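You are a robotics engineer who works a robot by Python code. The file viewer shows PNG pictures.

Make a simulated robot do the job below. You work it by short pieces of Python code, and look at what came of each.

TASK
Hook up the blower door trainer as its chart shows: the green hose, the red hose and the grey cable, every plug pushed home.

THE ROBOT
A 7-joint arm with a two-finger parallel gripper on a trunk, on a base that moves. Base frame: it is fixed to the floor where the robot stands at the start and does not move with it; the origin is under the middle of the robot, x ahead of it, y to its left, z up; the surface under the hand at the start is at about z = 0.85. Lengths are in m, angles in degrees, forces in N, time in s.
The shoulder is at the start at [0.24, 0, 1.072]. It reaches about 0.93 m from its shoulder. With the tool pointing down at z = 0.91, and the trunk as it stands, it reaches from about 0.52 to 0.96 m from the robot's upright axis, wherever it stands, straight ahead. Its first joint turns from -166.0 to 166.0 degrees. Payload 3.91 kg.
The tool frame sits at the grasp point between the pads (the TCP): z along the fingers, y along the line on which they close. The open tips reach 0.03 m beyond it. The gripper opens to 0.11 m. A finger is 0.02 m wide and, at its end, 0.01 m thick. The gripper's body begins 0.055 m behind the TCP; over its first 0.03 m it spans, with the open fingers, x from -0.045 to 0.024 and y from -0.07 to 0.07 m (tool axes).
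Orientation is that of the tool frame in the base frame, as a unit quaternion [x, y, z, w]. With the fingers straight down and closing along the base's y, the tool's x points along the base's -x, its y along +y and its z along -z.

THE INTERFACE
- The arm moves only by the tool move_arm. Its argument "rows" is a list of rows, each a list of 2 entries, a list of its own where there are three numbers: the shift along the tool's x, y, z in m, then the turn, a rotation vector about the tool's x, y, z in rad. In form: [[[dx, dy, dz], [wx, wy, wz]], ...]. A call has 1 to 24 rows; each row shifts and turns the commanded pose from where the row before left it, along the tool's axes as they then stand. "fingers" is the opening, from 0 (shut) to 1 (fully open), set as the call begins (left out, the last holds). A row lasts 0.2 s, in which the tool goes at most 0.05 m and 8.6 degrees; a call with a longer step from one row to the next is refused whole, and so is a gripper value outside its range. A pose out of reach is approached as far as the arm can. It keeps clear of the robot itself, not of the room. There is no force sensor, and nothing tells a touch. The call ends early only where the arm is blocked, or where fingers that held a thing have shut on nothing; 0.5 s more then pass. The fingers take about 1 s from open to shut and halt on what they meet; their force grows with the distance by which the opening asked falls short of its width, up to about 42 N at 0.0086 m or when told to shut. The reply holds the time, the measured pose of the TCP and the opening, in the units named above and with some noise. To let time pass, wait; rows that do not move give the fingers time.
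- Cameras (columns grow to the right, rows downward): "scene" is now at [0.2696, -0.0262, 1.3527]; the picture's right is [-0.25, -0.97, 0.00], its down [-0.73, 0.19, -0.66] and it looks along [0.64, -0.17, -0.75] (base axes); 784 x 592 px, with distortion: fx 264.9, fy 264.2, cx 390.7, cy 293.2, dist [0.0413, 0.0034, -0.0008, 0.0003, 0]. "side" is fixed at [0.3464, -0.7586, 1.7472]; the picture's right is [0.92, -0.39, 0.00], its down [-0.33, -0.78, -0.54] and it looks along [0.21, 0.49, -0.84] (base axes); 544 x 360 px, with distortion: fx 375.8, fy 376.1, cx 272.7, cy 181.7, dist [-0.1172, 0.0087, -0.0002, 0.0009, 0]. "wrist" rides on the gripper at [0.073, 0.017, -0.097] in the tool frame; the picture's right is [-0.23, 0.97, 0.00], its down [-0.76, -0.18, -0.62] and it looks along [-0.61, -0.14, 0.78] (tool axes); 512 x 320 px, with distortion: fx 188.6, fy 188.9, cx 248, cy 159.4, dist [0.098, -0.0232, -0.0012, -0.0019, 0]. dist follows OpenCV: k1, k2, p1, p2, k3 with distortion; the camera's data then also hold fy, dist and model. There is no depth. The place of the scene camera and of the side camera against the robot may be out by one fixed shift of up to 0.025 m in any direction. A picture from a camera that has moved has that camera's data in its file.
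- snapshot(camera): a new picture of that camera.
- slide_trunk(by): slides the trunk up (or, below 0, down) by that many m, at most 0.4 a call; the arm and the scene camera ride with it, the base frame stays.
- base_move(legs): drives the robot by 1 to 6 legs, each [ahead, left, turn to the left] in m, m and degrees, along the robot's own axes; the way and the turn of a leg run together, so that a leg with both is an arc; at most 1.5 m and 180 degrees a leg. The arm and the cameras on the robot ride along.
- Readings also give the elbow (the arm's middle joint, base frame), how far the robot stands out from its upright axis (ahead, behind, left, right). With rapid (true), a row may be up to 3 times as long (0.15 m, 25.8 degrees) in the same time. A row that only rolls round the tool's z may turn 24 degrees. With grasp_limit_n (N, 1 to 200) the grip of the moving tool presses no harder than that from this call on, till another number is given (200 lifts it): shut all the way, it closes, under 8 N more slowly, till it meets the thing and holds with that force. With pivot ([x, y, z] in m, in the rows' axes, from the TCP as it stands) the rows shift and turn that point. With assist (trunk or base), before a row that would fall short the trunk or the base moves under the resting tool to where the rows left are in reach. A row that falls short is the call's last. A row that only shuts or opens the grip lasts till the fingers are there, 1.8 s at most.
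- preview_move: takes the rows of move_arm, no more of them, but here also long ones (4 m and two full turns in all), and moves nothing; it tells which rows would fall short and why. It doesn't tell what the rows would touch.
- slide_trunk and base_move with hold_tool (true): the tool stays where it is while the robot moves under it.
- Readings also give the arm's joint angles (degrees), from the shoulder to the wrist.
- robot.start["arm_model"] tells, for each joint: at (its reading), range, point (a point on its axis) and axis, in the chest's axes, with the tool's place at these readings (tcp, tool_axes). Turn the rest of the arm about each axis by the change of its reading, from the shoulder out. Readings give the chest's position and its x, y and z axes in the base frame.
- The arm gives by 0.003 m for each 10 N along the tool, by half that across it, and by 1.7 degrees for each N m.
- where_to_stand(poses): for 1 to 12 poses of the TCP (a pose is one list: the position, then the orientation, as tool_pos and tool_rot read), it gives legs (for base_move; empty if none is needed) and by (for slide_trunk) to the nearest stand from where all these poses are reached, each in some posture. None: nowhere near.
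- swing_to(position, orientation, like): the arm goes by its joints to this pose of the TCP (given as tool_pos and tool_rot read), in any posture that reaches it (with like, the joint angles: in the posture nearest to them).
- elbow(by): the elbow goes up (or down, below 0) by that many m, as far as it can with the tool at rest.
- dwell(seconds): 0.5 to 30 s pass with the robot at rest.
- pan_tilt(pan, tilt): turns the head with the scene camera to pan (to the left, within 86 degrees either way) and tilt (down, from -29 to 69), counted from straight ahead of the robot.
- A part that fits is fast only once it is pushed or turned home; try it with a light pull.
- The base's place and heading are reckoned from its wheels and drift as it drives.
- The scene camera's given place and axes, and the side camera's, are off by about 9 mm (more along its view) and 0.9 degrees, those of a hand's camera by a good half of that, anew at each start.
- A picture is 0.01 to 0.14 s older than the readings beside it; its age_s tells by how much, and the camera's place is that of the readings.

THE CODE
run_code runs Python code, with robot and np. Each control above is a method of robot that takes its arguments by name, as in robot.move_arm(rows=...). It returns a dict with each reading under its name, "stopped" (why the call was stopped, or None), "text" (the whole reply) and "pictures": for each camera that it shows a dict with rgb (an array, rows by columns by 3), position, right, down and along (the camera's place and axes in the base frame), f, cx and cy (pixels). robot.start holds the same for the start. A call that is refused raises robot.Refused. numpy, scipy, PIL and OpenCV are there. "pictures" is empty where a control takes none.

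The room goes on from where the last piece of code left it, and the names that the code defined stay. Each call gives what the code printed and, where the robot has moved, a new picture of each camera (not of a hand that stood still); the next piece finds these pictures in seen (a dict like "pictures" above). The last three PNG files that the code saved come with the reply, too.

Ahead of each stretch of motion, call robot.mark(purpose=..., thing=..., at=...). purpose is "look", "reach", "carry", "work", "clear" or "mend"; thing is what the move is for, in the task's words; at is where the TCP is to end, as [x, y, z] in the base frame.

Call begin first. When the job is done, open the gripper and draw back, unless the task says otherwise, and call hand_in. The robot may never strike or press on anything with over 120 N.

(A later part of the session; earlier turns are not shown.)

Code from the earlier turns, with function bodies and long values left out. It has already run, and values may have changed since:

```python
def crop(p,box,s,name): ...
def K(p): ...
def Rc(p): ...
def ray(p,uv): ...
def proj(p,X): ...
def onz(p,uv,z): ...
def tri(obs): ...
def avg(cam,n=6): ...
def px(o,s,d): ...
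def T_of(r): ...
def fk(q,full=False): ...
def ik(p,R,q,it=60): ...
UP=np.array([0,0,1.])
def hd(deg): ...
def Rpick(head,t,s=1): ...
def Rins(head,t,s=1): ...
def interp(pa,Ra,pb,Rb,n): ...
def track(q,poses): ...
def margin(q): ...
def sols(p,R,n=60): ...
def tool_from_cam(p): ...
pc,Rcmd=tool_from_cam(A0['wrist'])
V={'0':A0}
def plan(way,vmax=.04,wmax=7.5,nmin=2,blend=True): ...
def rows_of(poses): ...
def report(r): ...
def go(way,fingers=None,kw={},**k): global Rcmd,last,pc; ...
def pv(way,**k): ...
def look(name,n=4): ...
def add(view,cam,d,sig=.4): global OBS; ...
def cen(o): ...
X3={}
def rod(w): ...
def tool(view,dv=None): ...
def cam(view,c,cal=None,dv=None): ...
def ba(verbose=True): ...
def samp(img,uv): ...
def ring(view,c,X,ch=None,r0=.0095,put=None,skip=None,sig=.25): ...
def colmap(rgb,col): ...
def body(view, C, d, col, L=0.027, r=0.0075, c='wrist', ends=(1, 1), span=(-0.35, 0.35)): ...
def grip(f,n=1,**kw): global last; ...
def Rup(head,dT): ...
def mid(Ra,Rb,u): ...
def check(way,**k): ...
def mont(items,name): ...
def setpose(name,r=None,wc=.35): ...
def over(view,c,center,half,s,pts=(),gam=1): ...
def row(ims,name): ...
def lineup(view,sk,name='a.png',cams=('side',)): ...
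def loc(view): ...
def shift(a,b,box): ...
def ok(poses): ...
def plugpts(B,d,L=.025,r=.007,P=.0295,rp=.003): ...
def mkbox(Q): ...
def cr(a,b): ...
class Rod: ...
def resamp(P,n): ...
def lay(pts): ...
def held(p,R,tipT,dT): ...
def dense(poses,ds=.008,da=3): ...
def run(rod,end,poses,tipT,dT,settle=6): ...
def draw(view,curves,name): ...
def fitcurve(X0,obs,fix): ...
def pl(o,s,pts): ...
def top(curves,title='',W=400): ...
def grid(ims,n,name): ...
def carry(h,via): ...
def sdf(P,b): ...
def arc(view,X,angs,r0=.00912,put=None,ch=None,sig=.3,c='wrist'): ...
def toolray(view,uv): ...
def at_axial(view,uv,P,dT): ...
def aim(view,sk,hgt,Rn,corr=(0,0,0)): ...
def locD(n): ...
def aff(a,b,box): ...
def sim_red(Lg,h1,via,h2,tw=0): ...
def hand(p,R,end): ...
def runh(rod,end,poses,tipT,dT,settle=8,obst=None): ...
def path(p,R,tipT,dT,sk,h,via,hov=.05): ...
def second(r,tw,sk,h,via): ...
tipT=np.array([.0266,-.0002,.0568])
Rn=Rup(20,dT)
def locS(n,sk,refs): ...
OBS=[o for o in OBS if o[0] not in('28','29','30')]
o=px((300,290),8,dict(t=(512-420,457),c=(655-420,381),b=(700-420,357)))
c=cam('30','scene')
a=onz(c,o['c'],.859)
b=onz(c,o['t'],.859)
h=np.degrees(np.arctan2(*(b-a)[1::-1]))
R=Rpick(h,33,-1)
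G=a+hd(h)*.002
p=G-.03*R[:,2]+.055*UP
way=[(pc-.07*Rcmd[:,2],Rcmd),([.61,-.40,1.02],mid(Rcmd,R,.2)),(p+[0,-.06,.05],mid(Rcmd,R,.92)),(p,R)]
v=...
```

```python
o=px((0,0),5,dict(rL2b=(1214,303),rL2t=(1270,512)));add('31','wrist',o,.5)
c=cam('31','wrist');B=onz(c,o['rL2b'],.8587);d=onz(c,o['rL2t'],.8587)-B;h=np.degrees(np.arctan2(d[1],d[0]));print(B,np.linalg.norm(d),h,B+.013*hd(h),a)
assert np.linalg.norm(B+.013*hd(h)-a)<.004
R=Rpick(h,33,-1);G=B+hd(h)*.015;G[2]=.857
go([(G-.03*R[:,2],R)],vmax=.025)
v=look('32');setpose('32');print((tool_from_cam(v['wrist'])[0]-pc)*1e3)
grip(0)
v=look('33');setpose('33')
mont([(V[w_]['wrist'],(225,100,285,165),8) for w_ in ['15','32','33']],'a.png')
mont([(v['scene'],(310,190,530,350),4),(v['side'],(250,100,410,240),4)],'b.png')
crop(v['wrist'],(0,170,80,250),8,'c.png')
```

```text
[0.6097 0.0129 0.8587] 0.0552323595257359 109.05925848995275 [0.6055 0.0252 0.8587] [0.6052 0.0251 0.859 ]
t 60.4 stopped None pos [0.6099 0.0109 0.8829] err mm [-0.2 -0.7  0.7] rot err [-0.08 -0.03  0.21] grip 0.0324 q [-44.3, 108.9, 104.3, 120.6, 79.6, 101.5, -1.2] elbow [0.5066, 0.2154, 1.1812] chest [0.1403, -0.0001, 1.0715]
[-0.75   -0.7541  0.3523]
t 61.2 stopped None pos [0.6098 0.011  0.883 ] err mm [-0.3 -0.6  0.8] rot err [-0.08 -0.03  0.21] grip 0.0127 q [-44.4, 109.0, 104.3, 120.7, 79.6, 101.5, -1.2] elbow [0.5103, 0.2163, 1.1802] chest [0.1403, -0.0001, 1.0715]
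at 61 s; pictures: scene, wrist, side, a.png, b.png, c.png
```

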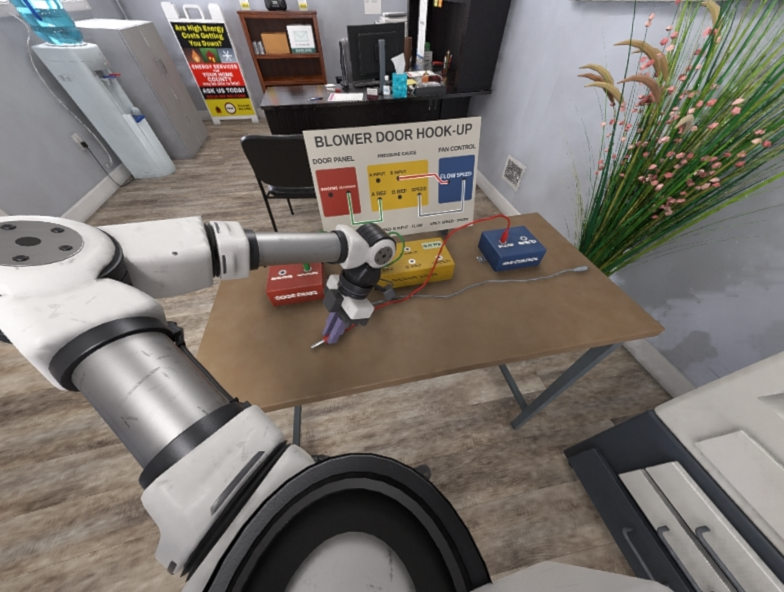

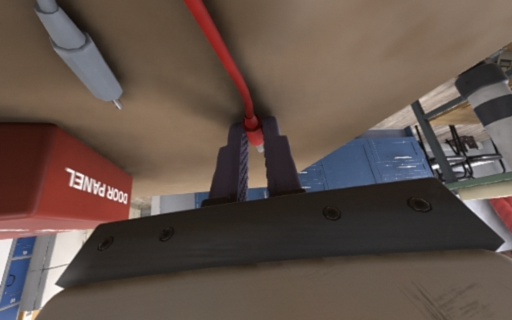

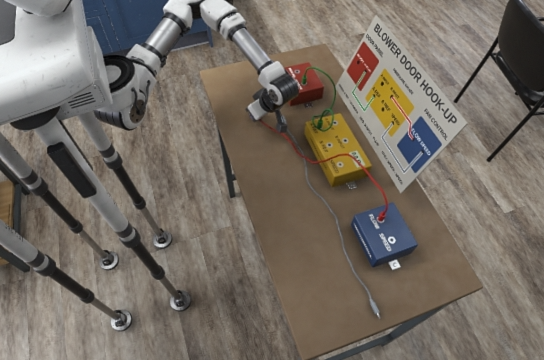

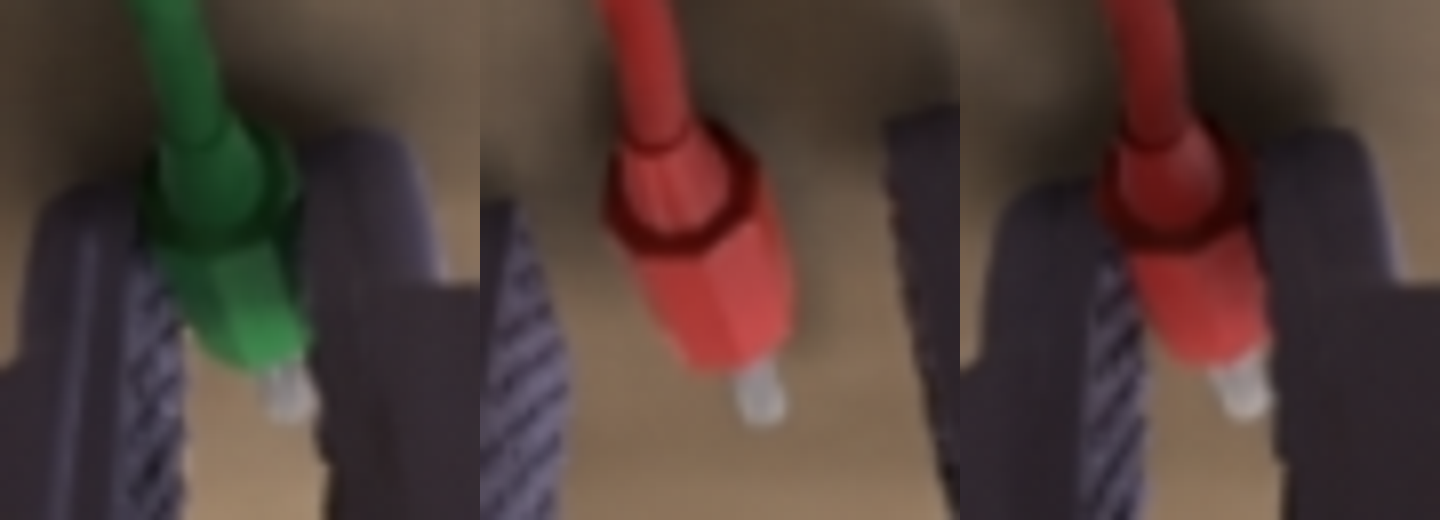

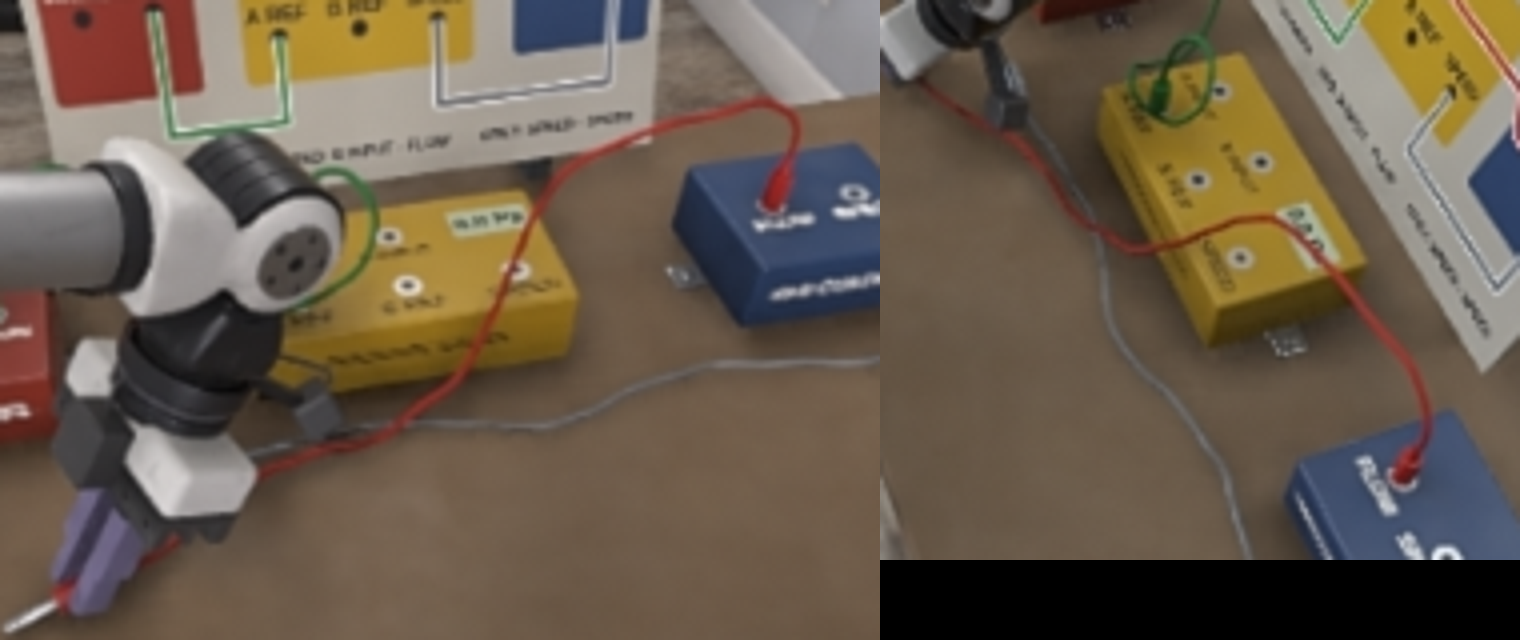

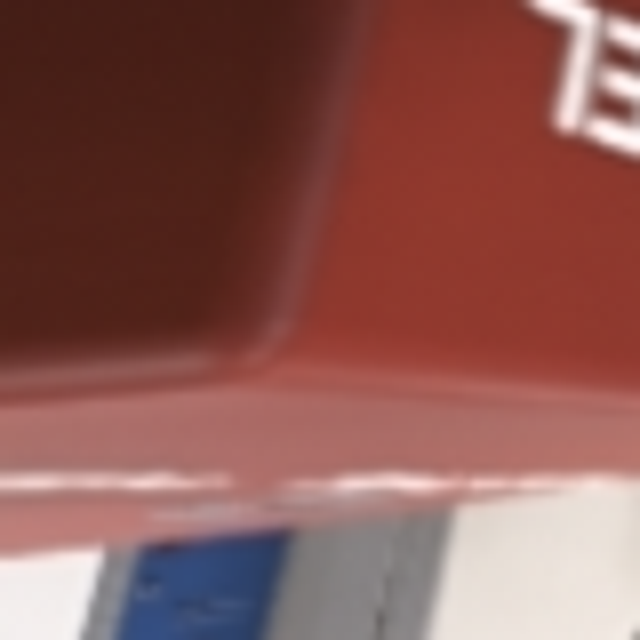

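```python
pt,Rt=tool('33');dT=Rt.T@hd(h);dT[1]=0;dT/=np.linalg.norm(dT);tipT=Rt.T@(B-pt)+.0555*dT
o=px((225,100),8,dict(t=(1246-960,398),b=(1174-960,181)))
bT=at_axial('33',o['b'],tipT-.0555*dT,dT);tT=at_axial('33',o['t'],tipT,dT)
print('old',tipT-.0555*dT,tipT,dT,'new',bT,tT,(tT-bT)/np.linalg.norm(tT-bT))
tipT=tT.copy();dT=dT+(tT-bT)/np.linalg.norm(tT-bT);dT/=np.linalg.norm(dT)
uC=pl((310,190),4,[(70,595),(175,542),(262,472),(375,440),(455,385),(490,320),(525,230),(565,170),(660,128),(760,101),(793,120),(790,160),(775,200)])
uS=pl((250,100),4,[(x-880,y) for x,y in[(900,62),(930,95),(1010,135),(1045,170),(1080,220),(1135,250),(1190,240),(1265,218),(1310,245),(1360,305),(1415,375),(1427,425),(1415,455),(1404,475)]])
eF=(X3['FLOW']+.037*UP,UP,np.array([0,1.,0]));e0=held(pt,Rt,tipT,dT)
X0=resamp([e0[0]-.017*e0[1],e0[0],[.665,-.1,.856],[.68,-.2,.865],[.74,-.28,.93],[.77,-.36,.98],[.76,-.45,.99],eF[0],eF[0]-.017*UP],38)
XR1=fitcurve(X0,[(cam('33','side'),uS),(cam('33','scene'),uC)],{1:e0[0],36:eF[0]});print(XR1[::3].round(3))
ims=[]
for nm,via in[('taut',[([.70,.0,1.08],.35),([.87,-.06,1.15],.75),([.85,-.16,1.02],1)]),('taut2',[([.68,.0,1.06],.3),([.86,-.05,1.10],.65),([.86,-.13,1.02],.9)]),('less',[([.68,-.03,1.07],.35),([.85,-.13,1.14],.75),([.84,-.19,1.02],1)])]:
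  for h2 in(10,40):
    res=[]
    for Lg,tw in[(.07,0),(.09,-2.5),(.09,2),(.11,0),(.13,0)]:
        r=Rod(XR1,Lg);r.ends=[e0,eF];r.tw=tw;res.append(runh(r,0,path(pc,Rcmd,tipT,dT,'BIN',h2,via),tipT,dT,15).X)
    ims.append(top(res,f'{nm} {h2}',600))
grid(ims,2,'a.png')
```

```text
old [ 0.0116 -0.0006  0.0207] [-0.0349 -0.0006  0.051 ] [-0.8386  0.      0.5448] new [ 0.0122 -0.      0.0216] [-0.034  -0.0009  0.0524] [-0.8317 -0.0161  0.5549]
len 0.6096049437757554
9.988498461098576 0.6257385859457235
[[ 0.605  0.017  0.857]
 [ 0.625 -0.029  0.852]
 [ 0.653 -0.071  0.855]
 [ 0.668 -0.119  0.854]
 [ 0.672 -0.17   0.853]
 [ 0.683 -0.216  0.869]
 [ 0.706 -0.248  0.901]
 [ 0.727 -0.271  0.941]
 [ 0.745 -0.303  0.975]
 [ 0.747 -0.35   0.991]
 [ 0.748 -0.4    1.002]
 [ 0.758 -0.446  0.986]
 [ 0.755 -0.468  0.943]]
at 61 s; pictures: a.png
```

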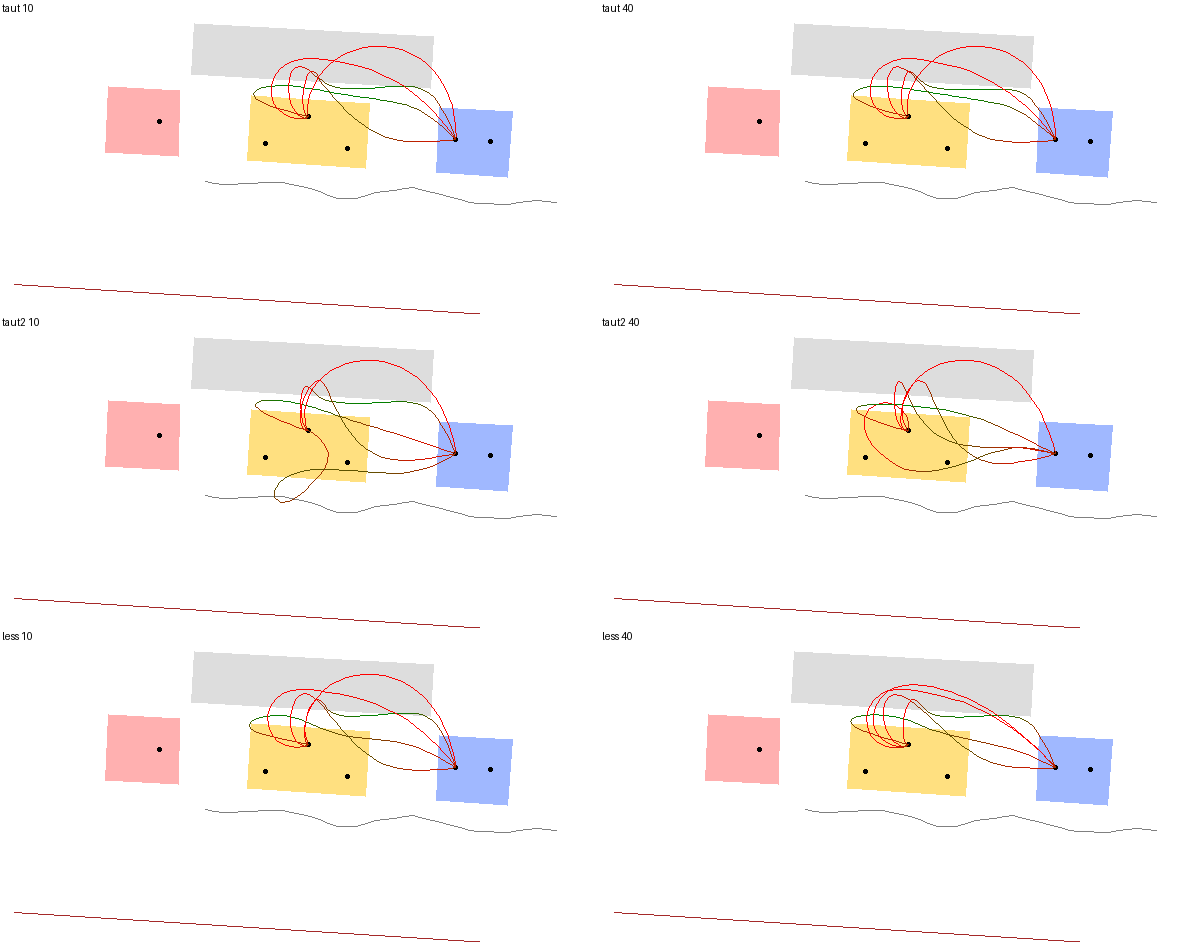

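```python
w=path(pc,Rcmd,tipT,dT,'BIN',35,[([.68,-.03,1.07],.35),([.86,-.12,1.15],.75),([.845,-.19,1.02],1)]);Rn=w[-1][1];way=w[1:-1]
check(way)
if ok(w[1:]):
    robot.mark(purpose='carry',thing='red hose plug to B INPUT on the pressure gauge',at=(X3['BIN']-Rn@tipT).tolist())
    go(way)
    v=look('34');setpose('34');print((tool_from_cam(v['wrist'])[0]-pc)*1e3)
    crop(v['wrist'],(120,60,380,220),5,'a.png')
```

```text
0 [0.592 0.066 0.871] [-45. 110. 103. 121.  78. 102.  -0.] 0.0
3 [0.616 0.038 0.954] [-46. 117.  92. 116.  71. 104.  -6.] 0.0
6 [ 0.658 -0.008  1.033] [-45. 124.  84. 107.  69. 102. -19.] 0.0
9 [ 0.718 -0.051  1.086] [-38. 124.  81.  96.  77. 103. -33.] 0.0
12 [ 0.794 -0.089  1.119] [-29. 124.  83.  85.  88. 100. -46.] 0.0
15 [ 0.855 -0.128  1.132] [-21. 124.  88.  78. 100.  97. -63.] 0.0
18 [ 0.848 -0.175  1.048] [-15. 120.  97.  90. 111.  98. -99.] 0.0
21 [ 0.804 -0.207  0.968] [ -10.  115.  102.  100.  116.  104. -119.] 0.0
end 22 [ -10.  114.  103.  101.  116.  104. -121.] 6.854504062218156e-07
every row is in reach
t 66.2 stopped None pos [ 0.7738 -0.2238  1.0119] err mm [-1.2  1.  -2.1] rot err [0.18 0.11 0.05] grip 0.0127 q [-11.0, 109.5, 98.4, 101.2, 120.6, 108.7, -118.8] elbow [0.5825, 0.0337, 1.1875] chest [0.1417, -0.0003, 1.0737]
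[-1.574  -0.5486  0.5432]
at 66 s; pictures: scene, wrist, side, a.png
```

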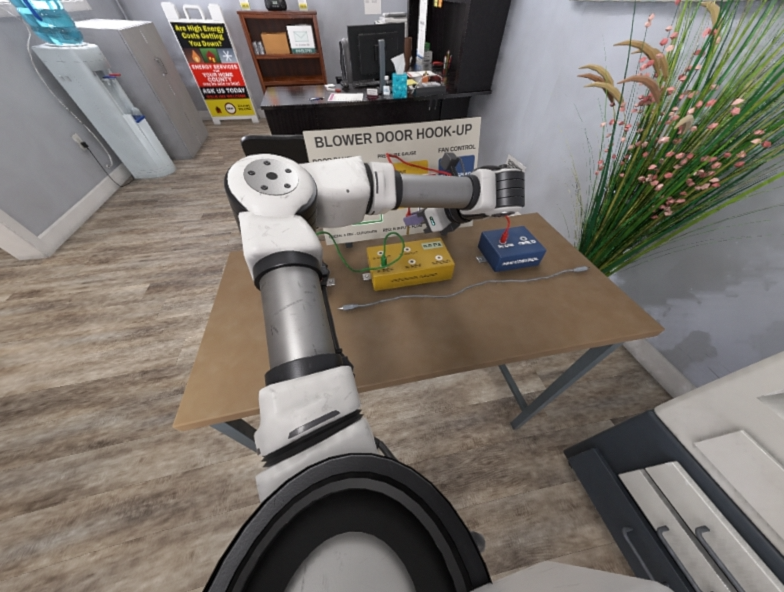

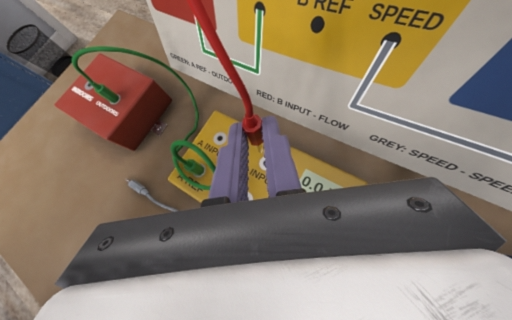

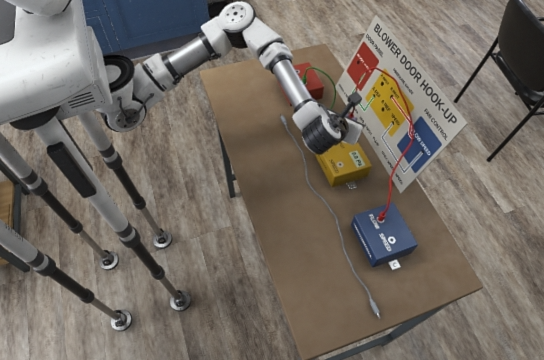

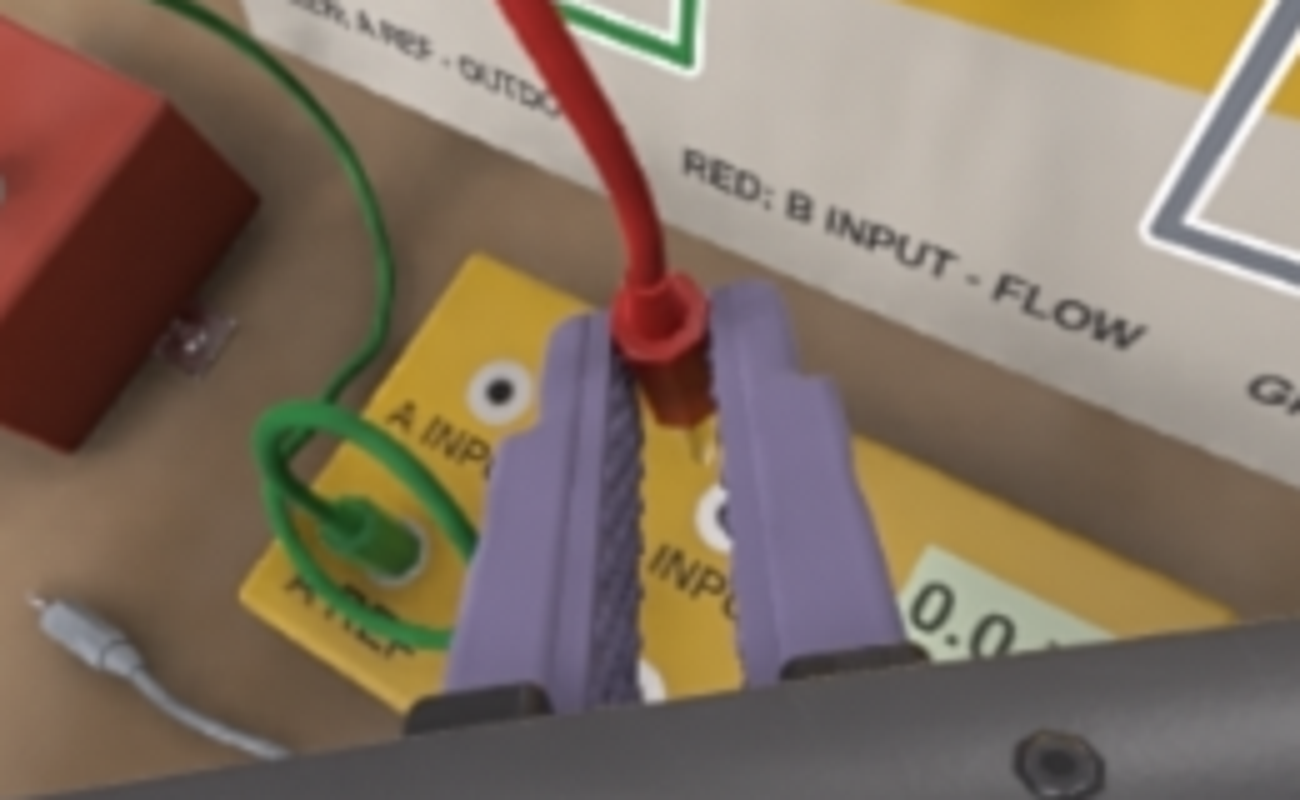

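```python
arc('34',X3['BIN'],range(50,205,5),put='BIN');arc('34',X3['AIN'],range(0,360,6),put='AIN')
loc('34');dlt=lineup('34','BIN','b.png',cams=('scene',))
assert np.abs(dlt[:2]).max()<.004
go([aim('34','BIN',.005,Rn)],vmax=.025)
v=look('35');setpose('35');print((tool_from_cam(v['wrist'])[0]-pc)*1e3)
arc('35',X3['BIN'],range(110,225,5),put='BIN');arc('35',X3['AIN'],range(0,360,6),put='AIN')
loc('35');lineup('35','BIN',cams=('scene',))
```

```text
arc 34 BIN [ 0.7951 -0.2108  0.9067] med 0.02 31 [266.1481 162.8031]
arc 34 AIN [ 0.7993 -0.1391  0.9067] med 0.11 60 [219.4698 137.9443]
loc 34 tool-cmd mm [-0.83  0.32  0.76] cost 0.7
tip - socket mm [-1.    0.43 50.73] d [-0.0026  0.0013 -1.    ]
wrist box (np.int64(228), np.int64(95), np.int64(298), np.int64(215)) scale 6
scene box (np.int64(392), np.int64(220), np.int64(422), np.int64(260)) scale 18
t 67.5 stopped None pos [ 0.7755 -0.226   0.9677] err mm [-0.5 -0.8 -0.5] rot err [ 0.06  0.34 -0.1 ] grip 0.0127 q [-9.8, 105.7, 102.2, 101.1, 123.7, 107.3, -121.8] elbow [0.5888, 0.0245, 1.1651] chest [0.1417, -0.0002, 1.0737]
[ 0.1288 -0.8352 -0.3849]
arc 35 BIN [ 0.7949 -0.209   0.9067] med 0.06 23 [258.4427 151.031 ]
arc 35 AIN [ 0.7991 -0.1375  0.9067] med 0.04 60 [202.7751 122.1375]
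loc 35 tool-cmd mm [ 0.5  -1.41  0.04] cost 1.3
tip - socket mm [ 1.29 -1.79  4.25] d [-0.0034  0.0005 -1.    ]
wrist box (np.int64(219), np.int64(79), np.int64(289), np.int64(199)) scale 6
scene box (np.int64(392), np.int64(220), np.int64(422), np.int64(260)) scale 18
at 67 s; pictures: scene, wrist, side, b.png, a.png
```

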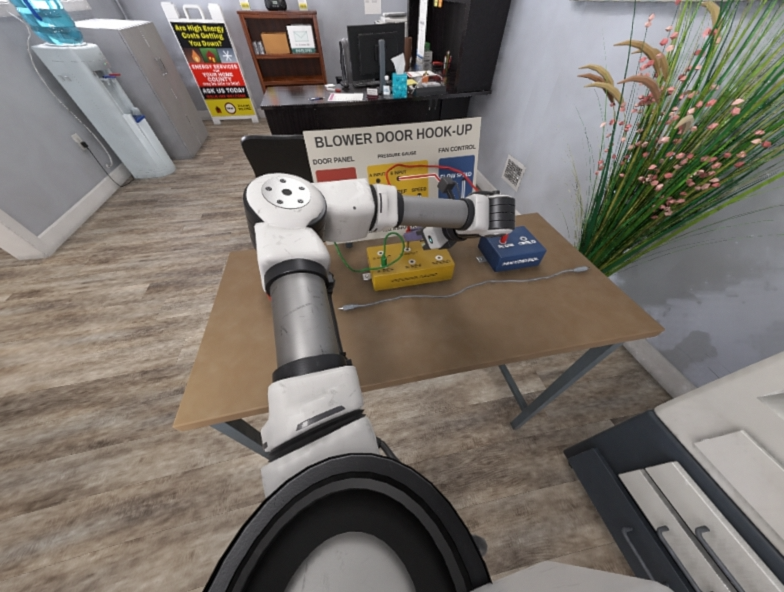

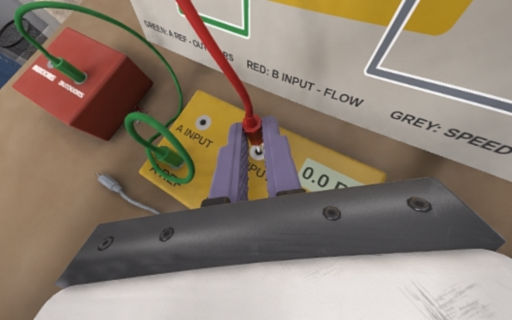

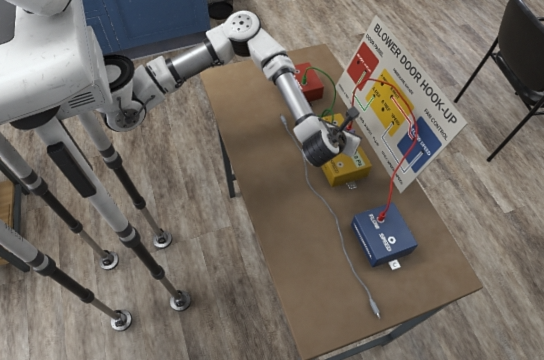

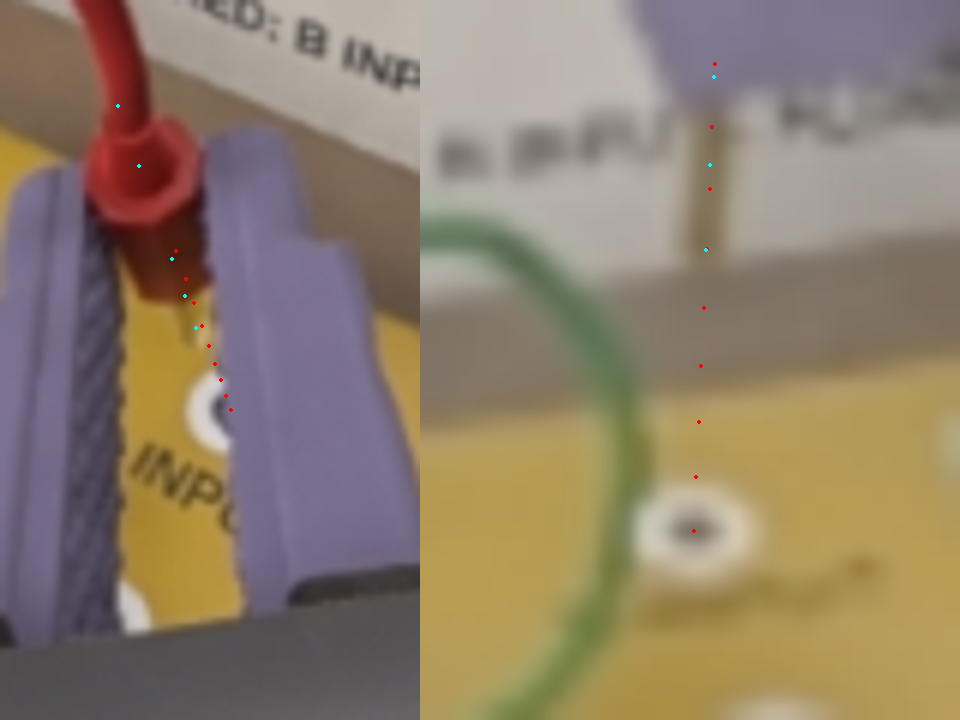

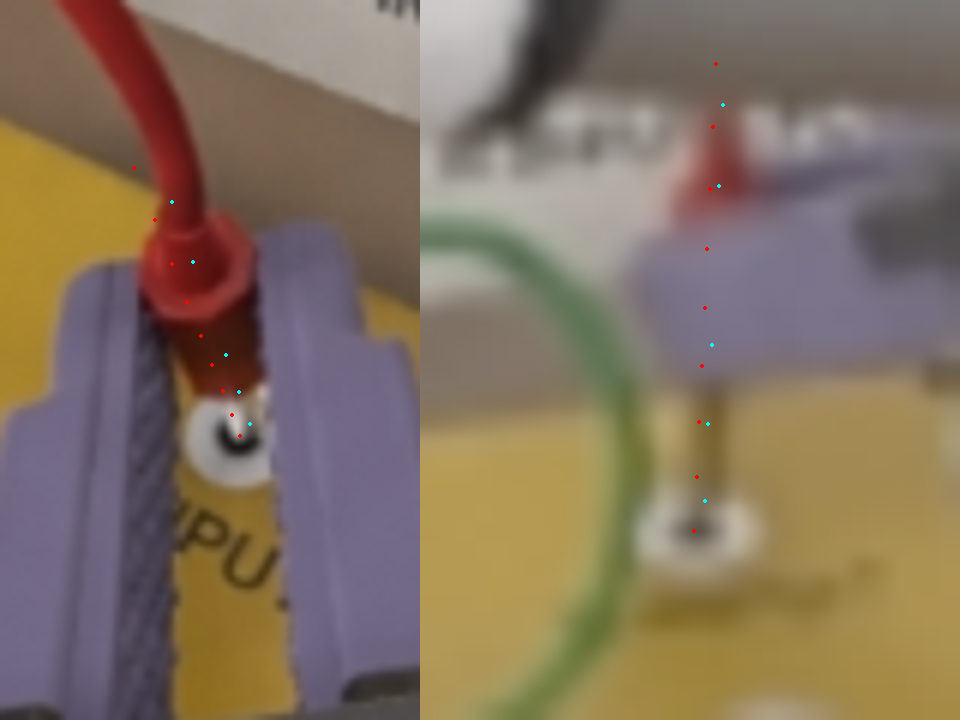

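```python
robot.mark(purpose='work',thing='push red hose plug into B INPUT',at=(pc+[-.0012,.0016,-.033]).tolist())
a=pc+[-.0012,.0016,-.001]
go([(a,Rn),(a+[0,0,-.0105],Rn)],vmax=.004,blend=False)
e=locS('36','BIN',['AIN'])
if e[2]<.002:
    a=pc+[0,0,-.021]
    go([(a,Rn),(a+hd(35)*.0015+[0,0,-.0085],Rn)],vmax=.005,blend=False)
    e=locS('37','BIN',['AIN']);lineup('37','BIN',cams=('scene',))
    mont([(V[w_]['wrist'],(225,100,285,170),8) for w_ in ['21','37']],'c.png')
else: lineup('36','BIN',cams=('scene',))
```

```text
t 68.8 stopped None pos [ 0.7752 -0.2238  0.9567] err mm [ 0.4 -0.2 -0. ] rot err [-0.01  0.21 -0.17] grip 0.0127 q [-9.2, 107.9, 105.6, 101.7, 121.5, 104.5, -124.4] elbow [0.5892, 0.0204, 1.1741] chest [0.1402, 0.0005, 1.0709]
cam-cmd [ 0.4744 -1.342   0.5362]
ring 36 wrist AIN [ 0.7997 -0.1387  0.9067] r 9.08 med 0.03 60 [200.4173 116.6976]
loc 36 tool-cmd mm [ 0.42 -0.87  0.86] cost 0.3
tip [ 0.0039  0.1524 -6.4878]
t 70.6 stopped None pos [ 0.774  -0.2247  0.9348] err mm [-2.1 -1.9  7.6] rot err [ 0.18 -0.43  0.09] grip 0.0127 q [-8.3, 105.8, 107.7, 101.5, 123.6, 104.3, -126.4] elbow [0.5907, 0.0184, 1.1555] chest [0.1393, 0.0007, 1.072]
cam-cmd [-2.4539 -2.472   7.962 ]
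ring 37 wrist AIN [ 0.7985 -0.1384  0.9067] r 9.11 med 0.03 60 [190.5763 104.2653]
loc 37 tool-cmd mm [-1.48 -2.41  8.37] cost 0.9
tip [ -0.0386  -0.2156 -28.1661]
tip - socket mm [ -0.04  -0.22 -28.17] d [ 0.0082  0.0013 -1.    ]
wrist box (np.int64(215), np.int64(59), np.int64(285), np.int64(179)) scale 6
scene box (np.int64(392), np.int64(220), np.int64(422), np.int64(260)) scale 18
at 71 s; pictures: scene, wrist, side, a.png, c.png
```

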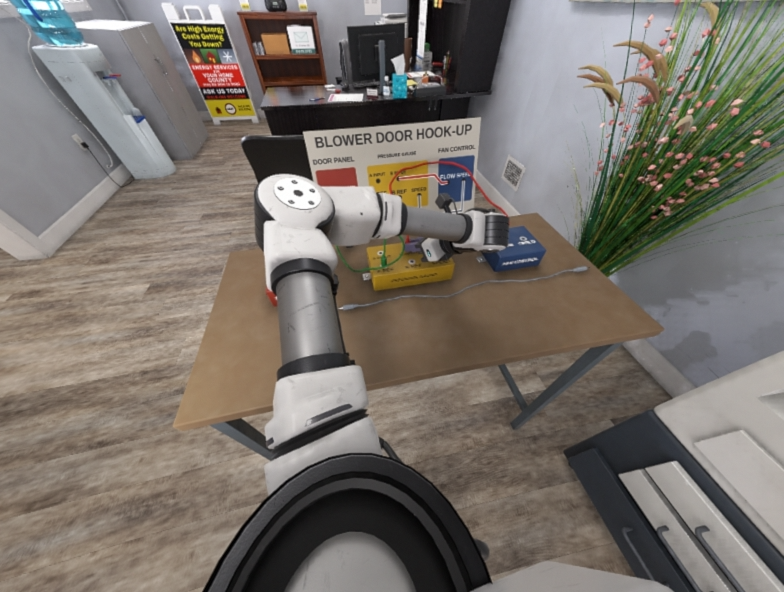

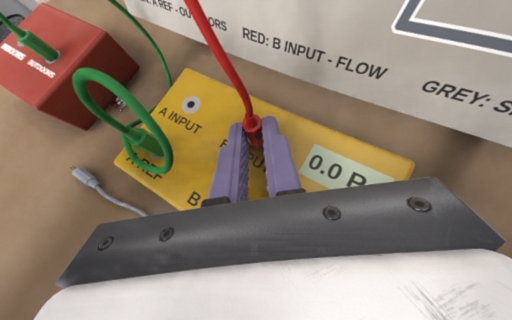

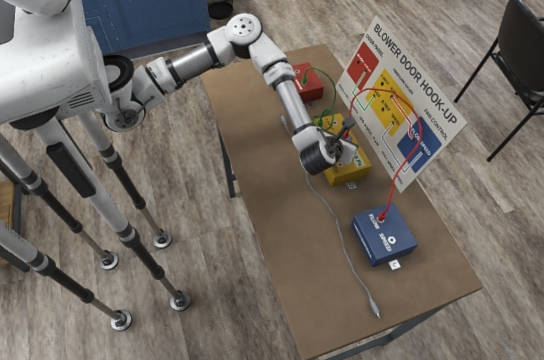

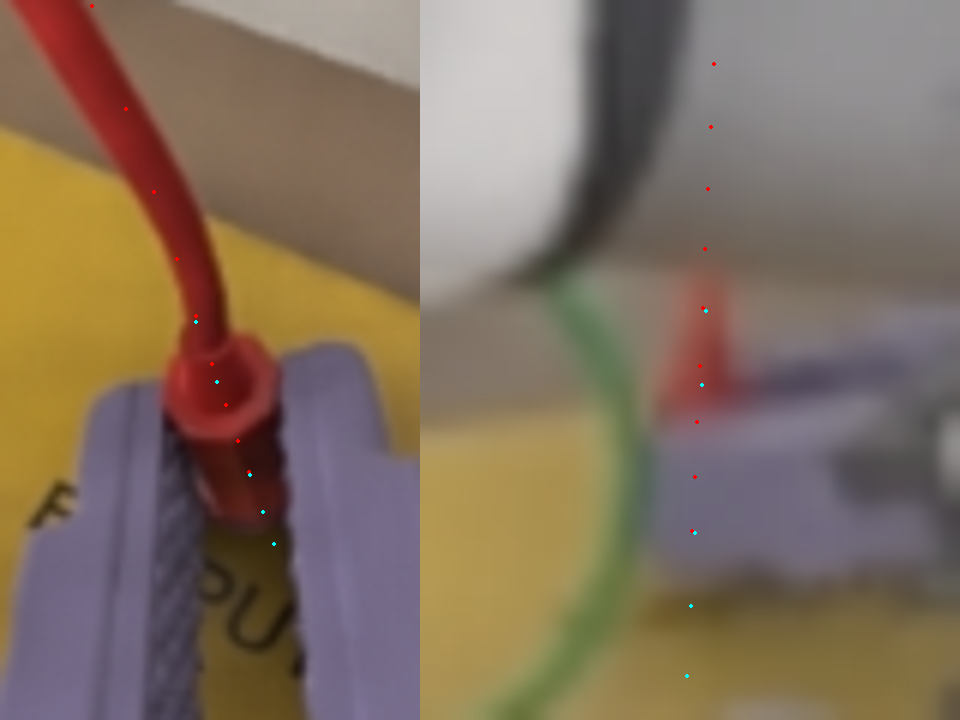

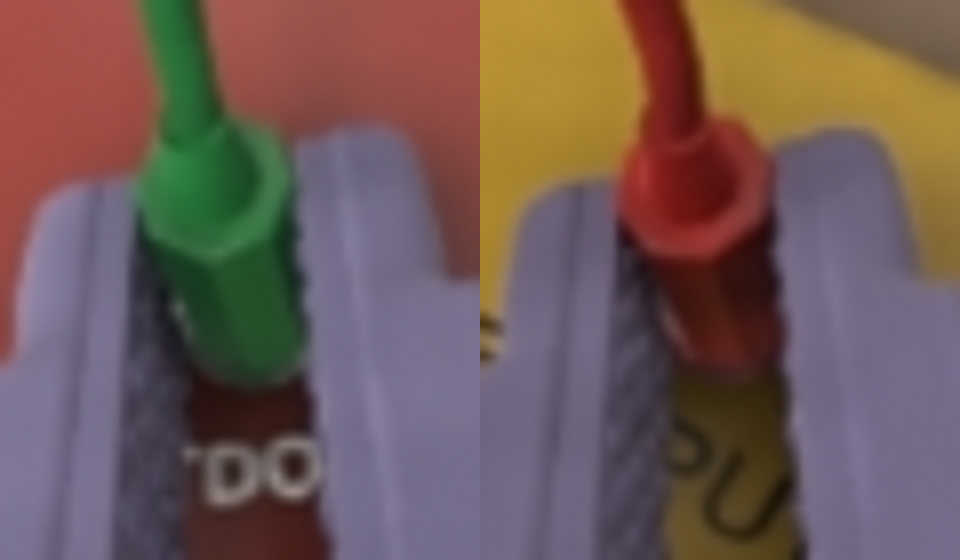

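```python
go([(pc+[.0003,.0002,-.0015],Rn)],vmax=.003)
e=locS('38','BIN',['AIN']);sh=shift('37','38',(300,145,350,176));print(sh)
if np.abs(sh).max()<.45:
    robot.mark(purpose='work',thing='light pull on red hose plug in B INPUT',at=(pc+[-.0016,-.0012,.0102]).tolist())
    go([(pc+[-.0016,-.0012,.0102],Rn)],vmax=.006)
    e=locS('39','BIN',['AIN']);print(shift('38','39',(300,145,350,176)))
    mont([(V['39']['wrist'],(225,100,285,170),8),(V['36']['wrist'],(25,35,105,105),8)],'c.png')
    crop(V['39']['side'],(330,240,410,335),8,'a.png')
```

```text
t 71.4 stopped None pos [ 0.7739 -0.2247  0.9347] err mm [-2.5 -2.1  9. ] rot err [ 0.13 -0.6   0.05] grip 0.0127 q [-8.3, 105.8, 107.8, 101.4, 123.7, 104.3, -126.5] elbow [0.5908, 0.0183, 1.1593] chest [0.139, 0.0008, 1.072]
cam-cmd [-1.7491 -1.9699  8.6622]
ring 38 wrist AIN [ 0.7993 -0.1382  0.9067] r 9.04 med 0.05 60 [190.6559 104.1917]
loc 38 tool-cmd mm [-1.45 -1.87  8.86] cost 0.1
tip [  0.4425   0.5824 -29.1125]
[0.0129 0.0003]
t 72.4 stopped None pos [ 0.7745 -0.2246  0.9351] err mm [-0.3 -0.8 -0.8] rot err [ 0.04  0.23 -0.02] grip 0.0127 q [-8.5, 106.0, 107.3, 101.5, 122.9, 104.1, -125.9] elbow [0.5894, 0.0201, 1.1613] chest [0.1411, -0.0004, 1.0718]
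cam-cmd [ 0.6226 -0.6957 -0.7443]
ring 39 wrist AIN [ 0.7997 -0.1381  0.9067] r 9.06 med 0.03 60 [190.4627 104.3236]
loc 39 tool-cmd mm [ 0.61 -0.61 -0.68] cost 0.0
tip [  0.0259   0.4093 -28.8203]
[-0.0122  0.1715]
at 72 s; pictures: scene, wrist, side, c.png, a.png
```

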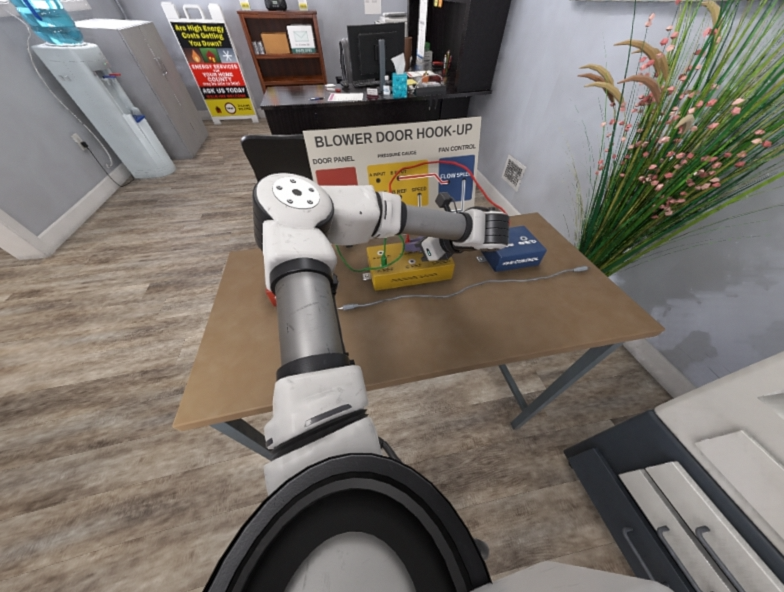

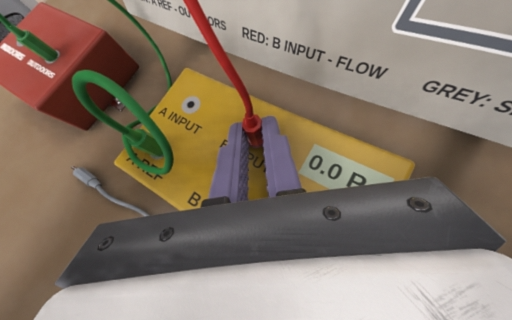

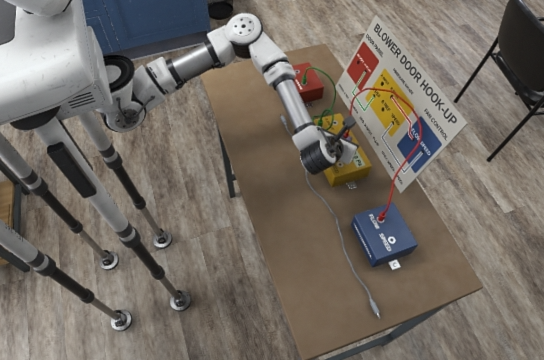

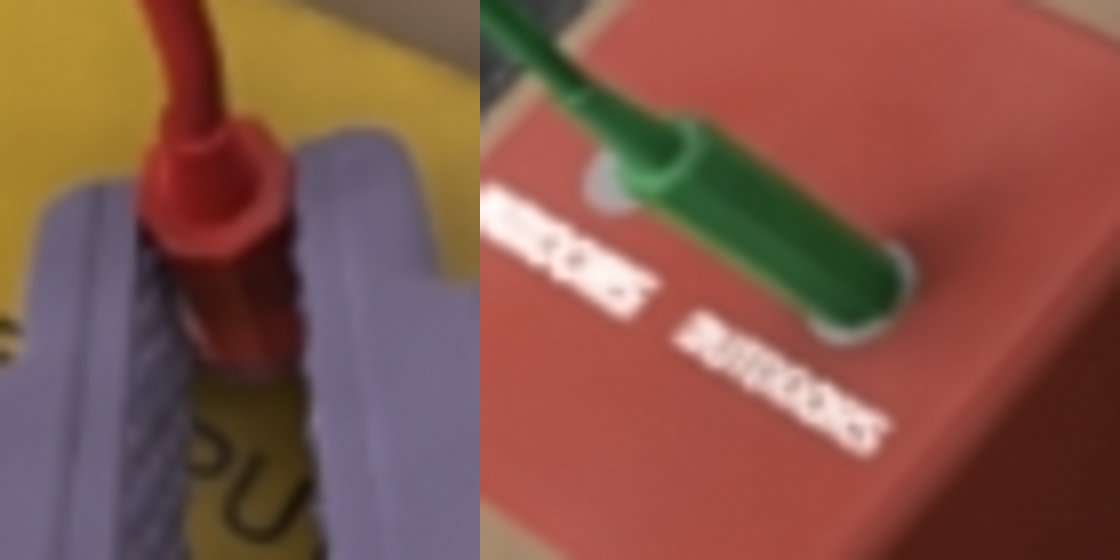

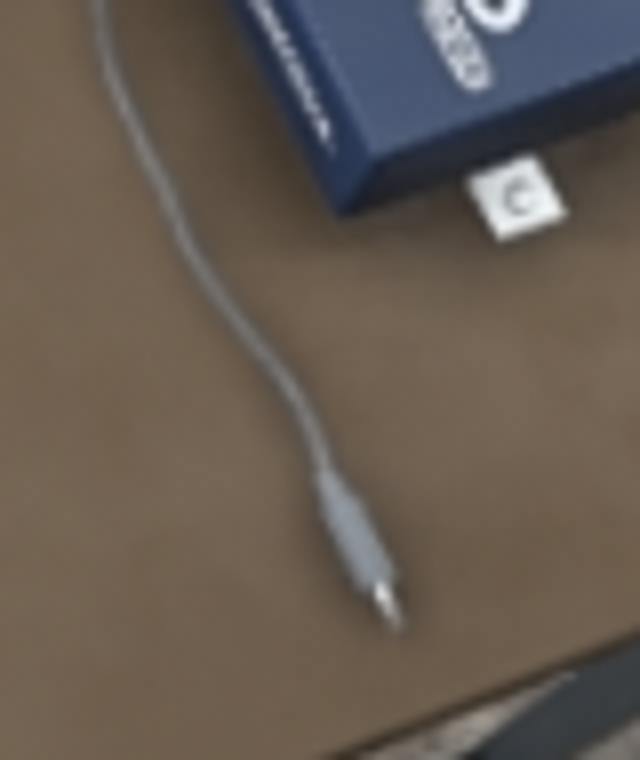

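```python
OBS=[o for o in OBS if o[0] not in('36','37','38','39')]
c=cam('39','side');o=px((330,240),8,dict(t=(398,629),c=(360,546)));print(onz(c,o['c'],.858),onz(c,o['t'],.858),X3['yRc'],X3['yRt'])
h=-92.8;a=np.array([.6452,-.648,.858])
R=Rpick(h,25,-1);G=a+hd(h)*.0025;G[2]=.8558
p=G-.03*R[:,2]+.05*UP
way=[(pc-.07*Rcmd[:,2],Rcmd),([.645,-.38,1.01],mid(Rcmd,R,.3)),(p+[0,.05,.05],mid(Rcmd,R,.92)),(p,R)]
check(way)
Rn=Rins(15,25,-1);pn=X3['SPDb']+.012*UP-.03*Rn[:,2]
if ok(way+[(G-.03*R[:,2],R),(p+[0,0,.02],R),(pn+.06*UP,Rn),(pn,Rn)]):
    robot.mark(purpose='clear',thing='red hose plug in B INPUT',at=pc.tolist())
    grip(.28)
    robot.mark(purpose='reach',thing='grey cable, right plug',at=(G-.03*R[:,2]).tolist())
    go(way)
    v=look('40');setpose('40')
    crop(v['wrist'],(200,30,290,130),10,'a.png')
```

```text
[ 0.6452 -0.6503  0.858 ] [ 0.6433 -0.676   0.858 ] [ 0.6452 -0.6494  0.8578] [ 0.6443 -0.6751  0.8562]
0 [ 0.785 -0.216  0.887] [  -8.  107.  106.  102.  122.  106. -127.] 0.0
3 [ 0.713 -0.292  0.927] [  -0.  106.   97.  100.  111.  114. -134.] 0.0
6 [ 0.651 -0.402  0.945] [  10.  103.   87.   87.  101.  114. -147.] 0.0
9 [ 0.643 -0.5    0.941] [  17.   98.   81.   73.   98.  105. -154.] 0.0
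12 [ 0.641 -0.596  0.942] [  23.   93.   75.   61.   97.   93. -161.] 0.0
15 [ 0.642 -0.68   0.909] [  30.   87.   72.   49.   98.   79. -163.] 0.0
end 16 [  31.   86.   72.   46.   98.   77. -163.] 6.719668614454465e-06
every row is in reach
t 73.2 stopped None pos [ 0.7741 -0.2255  0.9358] err mm [-0.7 -1.7 -0.1] rot err [-0.14 -0.26  0.08] grip 0.0305 q [-8.4, 106.0, 107.3, 101.6, 123.2, 104.2, -126.2] elbow [0.5929, 0.0167, 1.1617] chest [0.1412, -0.0005, 1.0721]
t 77.1 stopped None pos [ 0.647  -0.6377  0.9353] err mm [1.3 0.1 2.3] rot err [-0.08  0.24 -0.24] grip 0.0305 q [30.6, 90.2, 80.2, 45.7, 89.1, 73.2, -162.4] elbow [0.5321, -0.2124, 1.0776] chest [0.141, -0.0005, 1.0722]
at 77 s; pictures: scene, wrist, side, a.png
```

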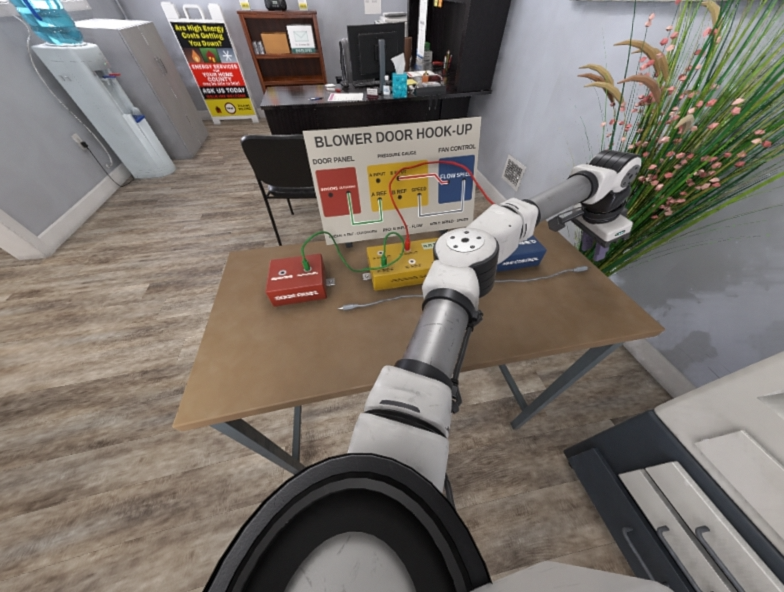

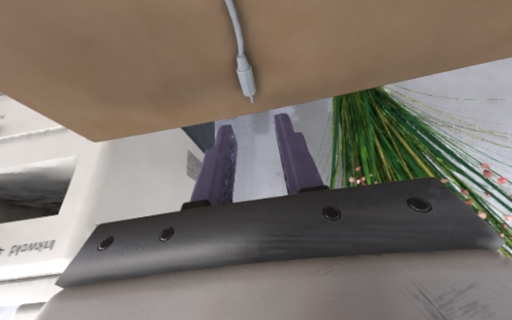

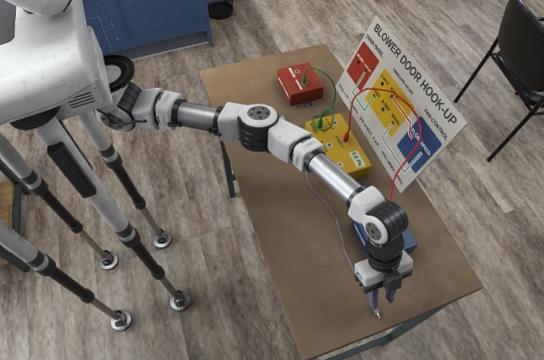

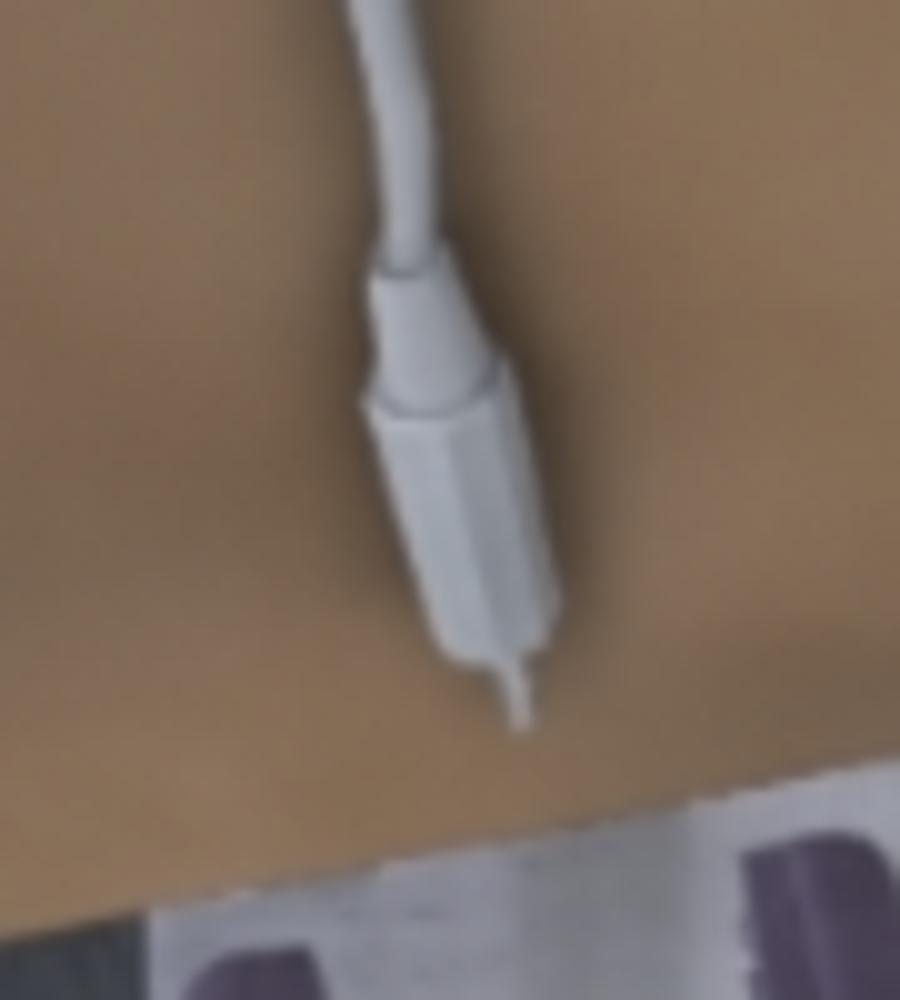

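```python
print((tool_from_cam(v['wrist'])[0]-pc)*1e3)
o=px((200,30),10,dict(b=(435,373),f=(497,617),t=(522,728)));add('40','wrist',dict(yRt=o['t']),.4)
c=cam('40','wrist');B=onz(c,o['b'],.8577);F=onz(c,o['f'],.8577);Tp=onz(c,o['t'],.8577);d=Tp-B;h=np.degrees(np.arctan2(d[1],d[0]));print(B,F,Tp,np.linalg.norm(F-B),np.linalg.norm(d),h)
add('40','wrist',dict(yRc=proj(c,(B+F)/2)),.4)
ba(['yRc','yRt','SPD','SPDb','BIN'])
a=X3['yRc'];assert np.linalg.norm(a-(B+F)/2)<.003
R=Rpick(h,25,-1);G=a+hd(h)*.002;G[2]=.8557
go([(G-.03*R[:,2],R)],vmax=.025)
v=look('41');setpose('41');print((tool_from_cam(v['wrist'])[0]-pc)*1e3)
grip(0)
v=look('42');setpose('42')
mont([(V[w_]['wrist'],(230,100,280,160),13) for w_ in ['41','42']],'a.png')
```

```text
[ 2.3383 -1.8151  1.494 ]
[ 0.6462 -0.6342  0.8577] [ 0.6448 -0.6595  0.8577] [ 0.6437 -0.6737  0.8577] 0.025271429523087145 0.03958341165405629 -93.63240469655051
cost 66.2 n 211
wrist [ 0.1 -4.5  0.3] [-0.28 -0.29 -0.5 ] [ 0.0021 -0.501  -0.1212] sd [0.4 0.4 0.5]
scene [-3.8 -2.9  4. ] [ 0.39 -0.3   0.54] [-0.0003 -0.1038  0.0679] sd [2.  1.4 2. ]
side [-8.4  0.6 -2.3] [ 0.36  0.08 -0.05] [-0.0012 -0.0612 -0.0378] sd [3.9 3.6 4. ]
BIN [ 0.7951 -0.2099  0.9068] [0.4 0.3 0.4]
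SPD [ 0.7406 -0.2786  0.9068] [0.5 0.5 0.4]
SPDb [ 0.7513 -0.5277  0.9062] [0.7 0.4 0.6]
yRc [ 0.6453 -0.649   0.8573] [0.4 0.8 0.9]
yRt [ 0.6439 -0.6746  0.8567] [0.4 0.8 0.9]
  big ('0', 'scene', 'yRc') [ 0.9 -0.1]
  big ('2', 'wrist', 'yRc') [-0.3  1.1]
  big ('40', 'wrist', 'yRc') [0.1 1. ]
t 78.2 stopped None pos [ 0.6482 -0.6393  0.882 ] err mm [ 2.2 -1.  -0.9] rot err [0.   0.21 0.1 ] grip 0.0305 q [30.7, 86.2, 81.8, 45.5, 90.4, 69.4, -161.1] elbow [0.5315, -0.2122, 1.0527] chest [0.1411, -0.0006, 1.0721]
[ 1.868  -1.7504  0.9642]
t 79.0 stopped None pos [ 0.6483 -0.6393  0.8822] err mm [ 2.3 -1.  -0.7] rot err [ 0.08  0.25 -0.08] grip 0.0098 q [30.7, 86.2, 81.7, 45.4, 90.3, 69.5, -160.7] elbow [0.531, -0.2161, 1.0512] chest [0.1411, -0.0005, 1.0721]
at 79 s; pictures: scene, wrist, side, a.png
```

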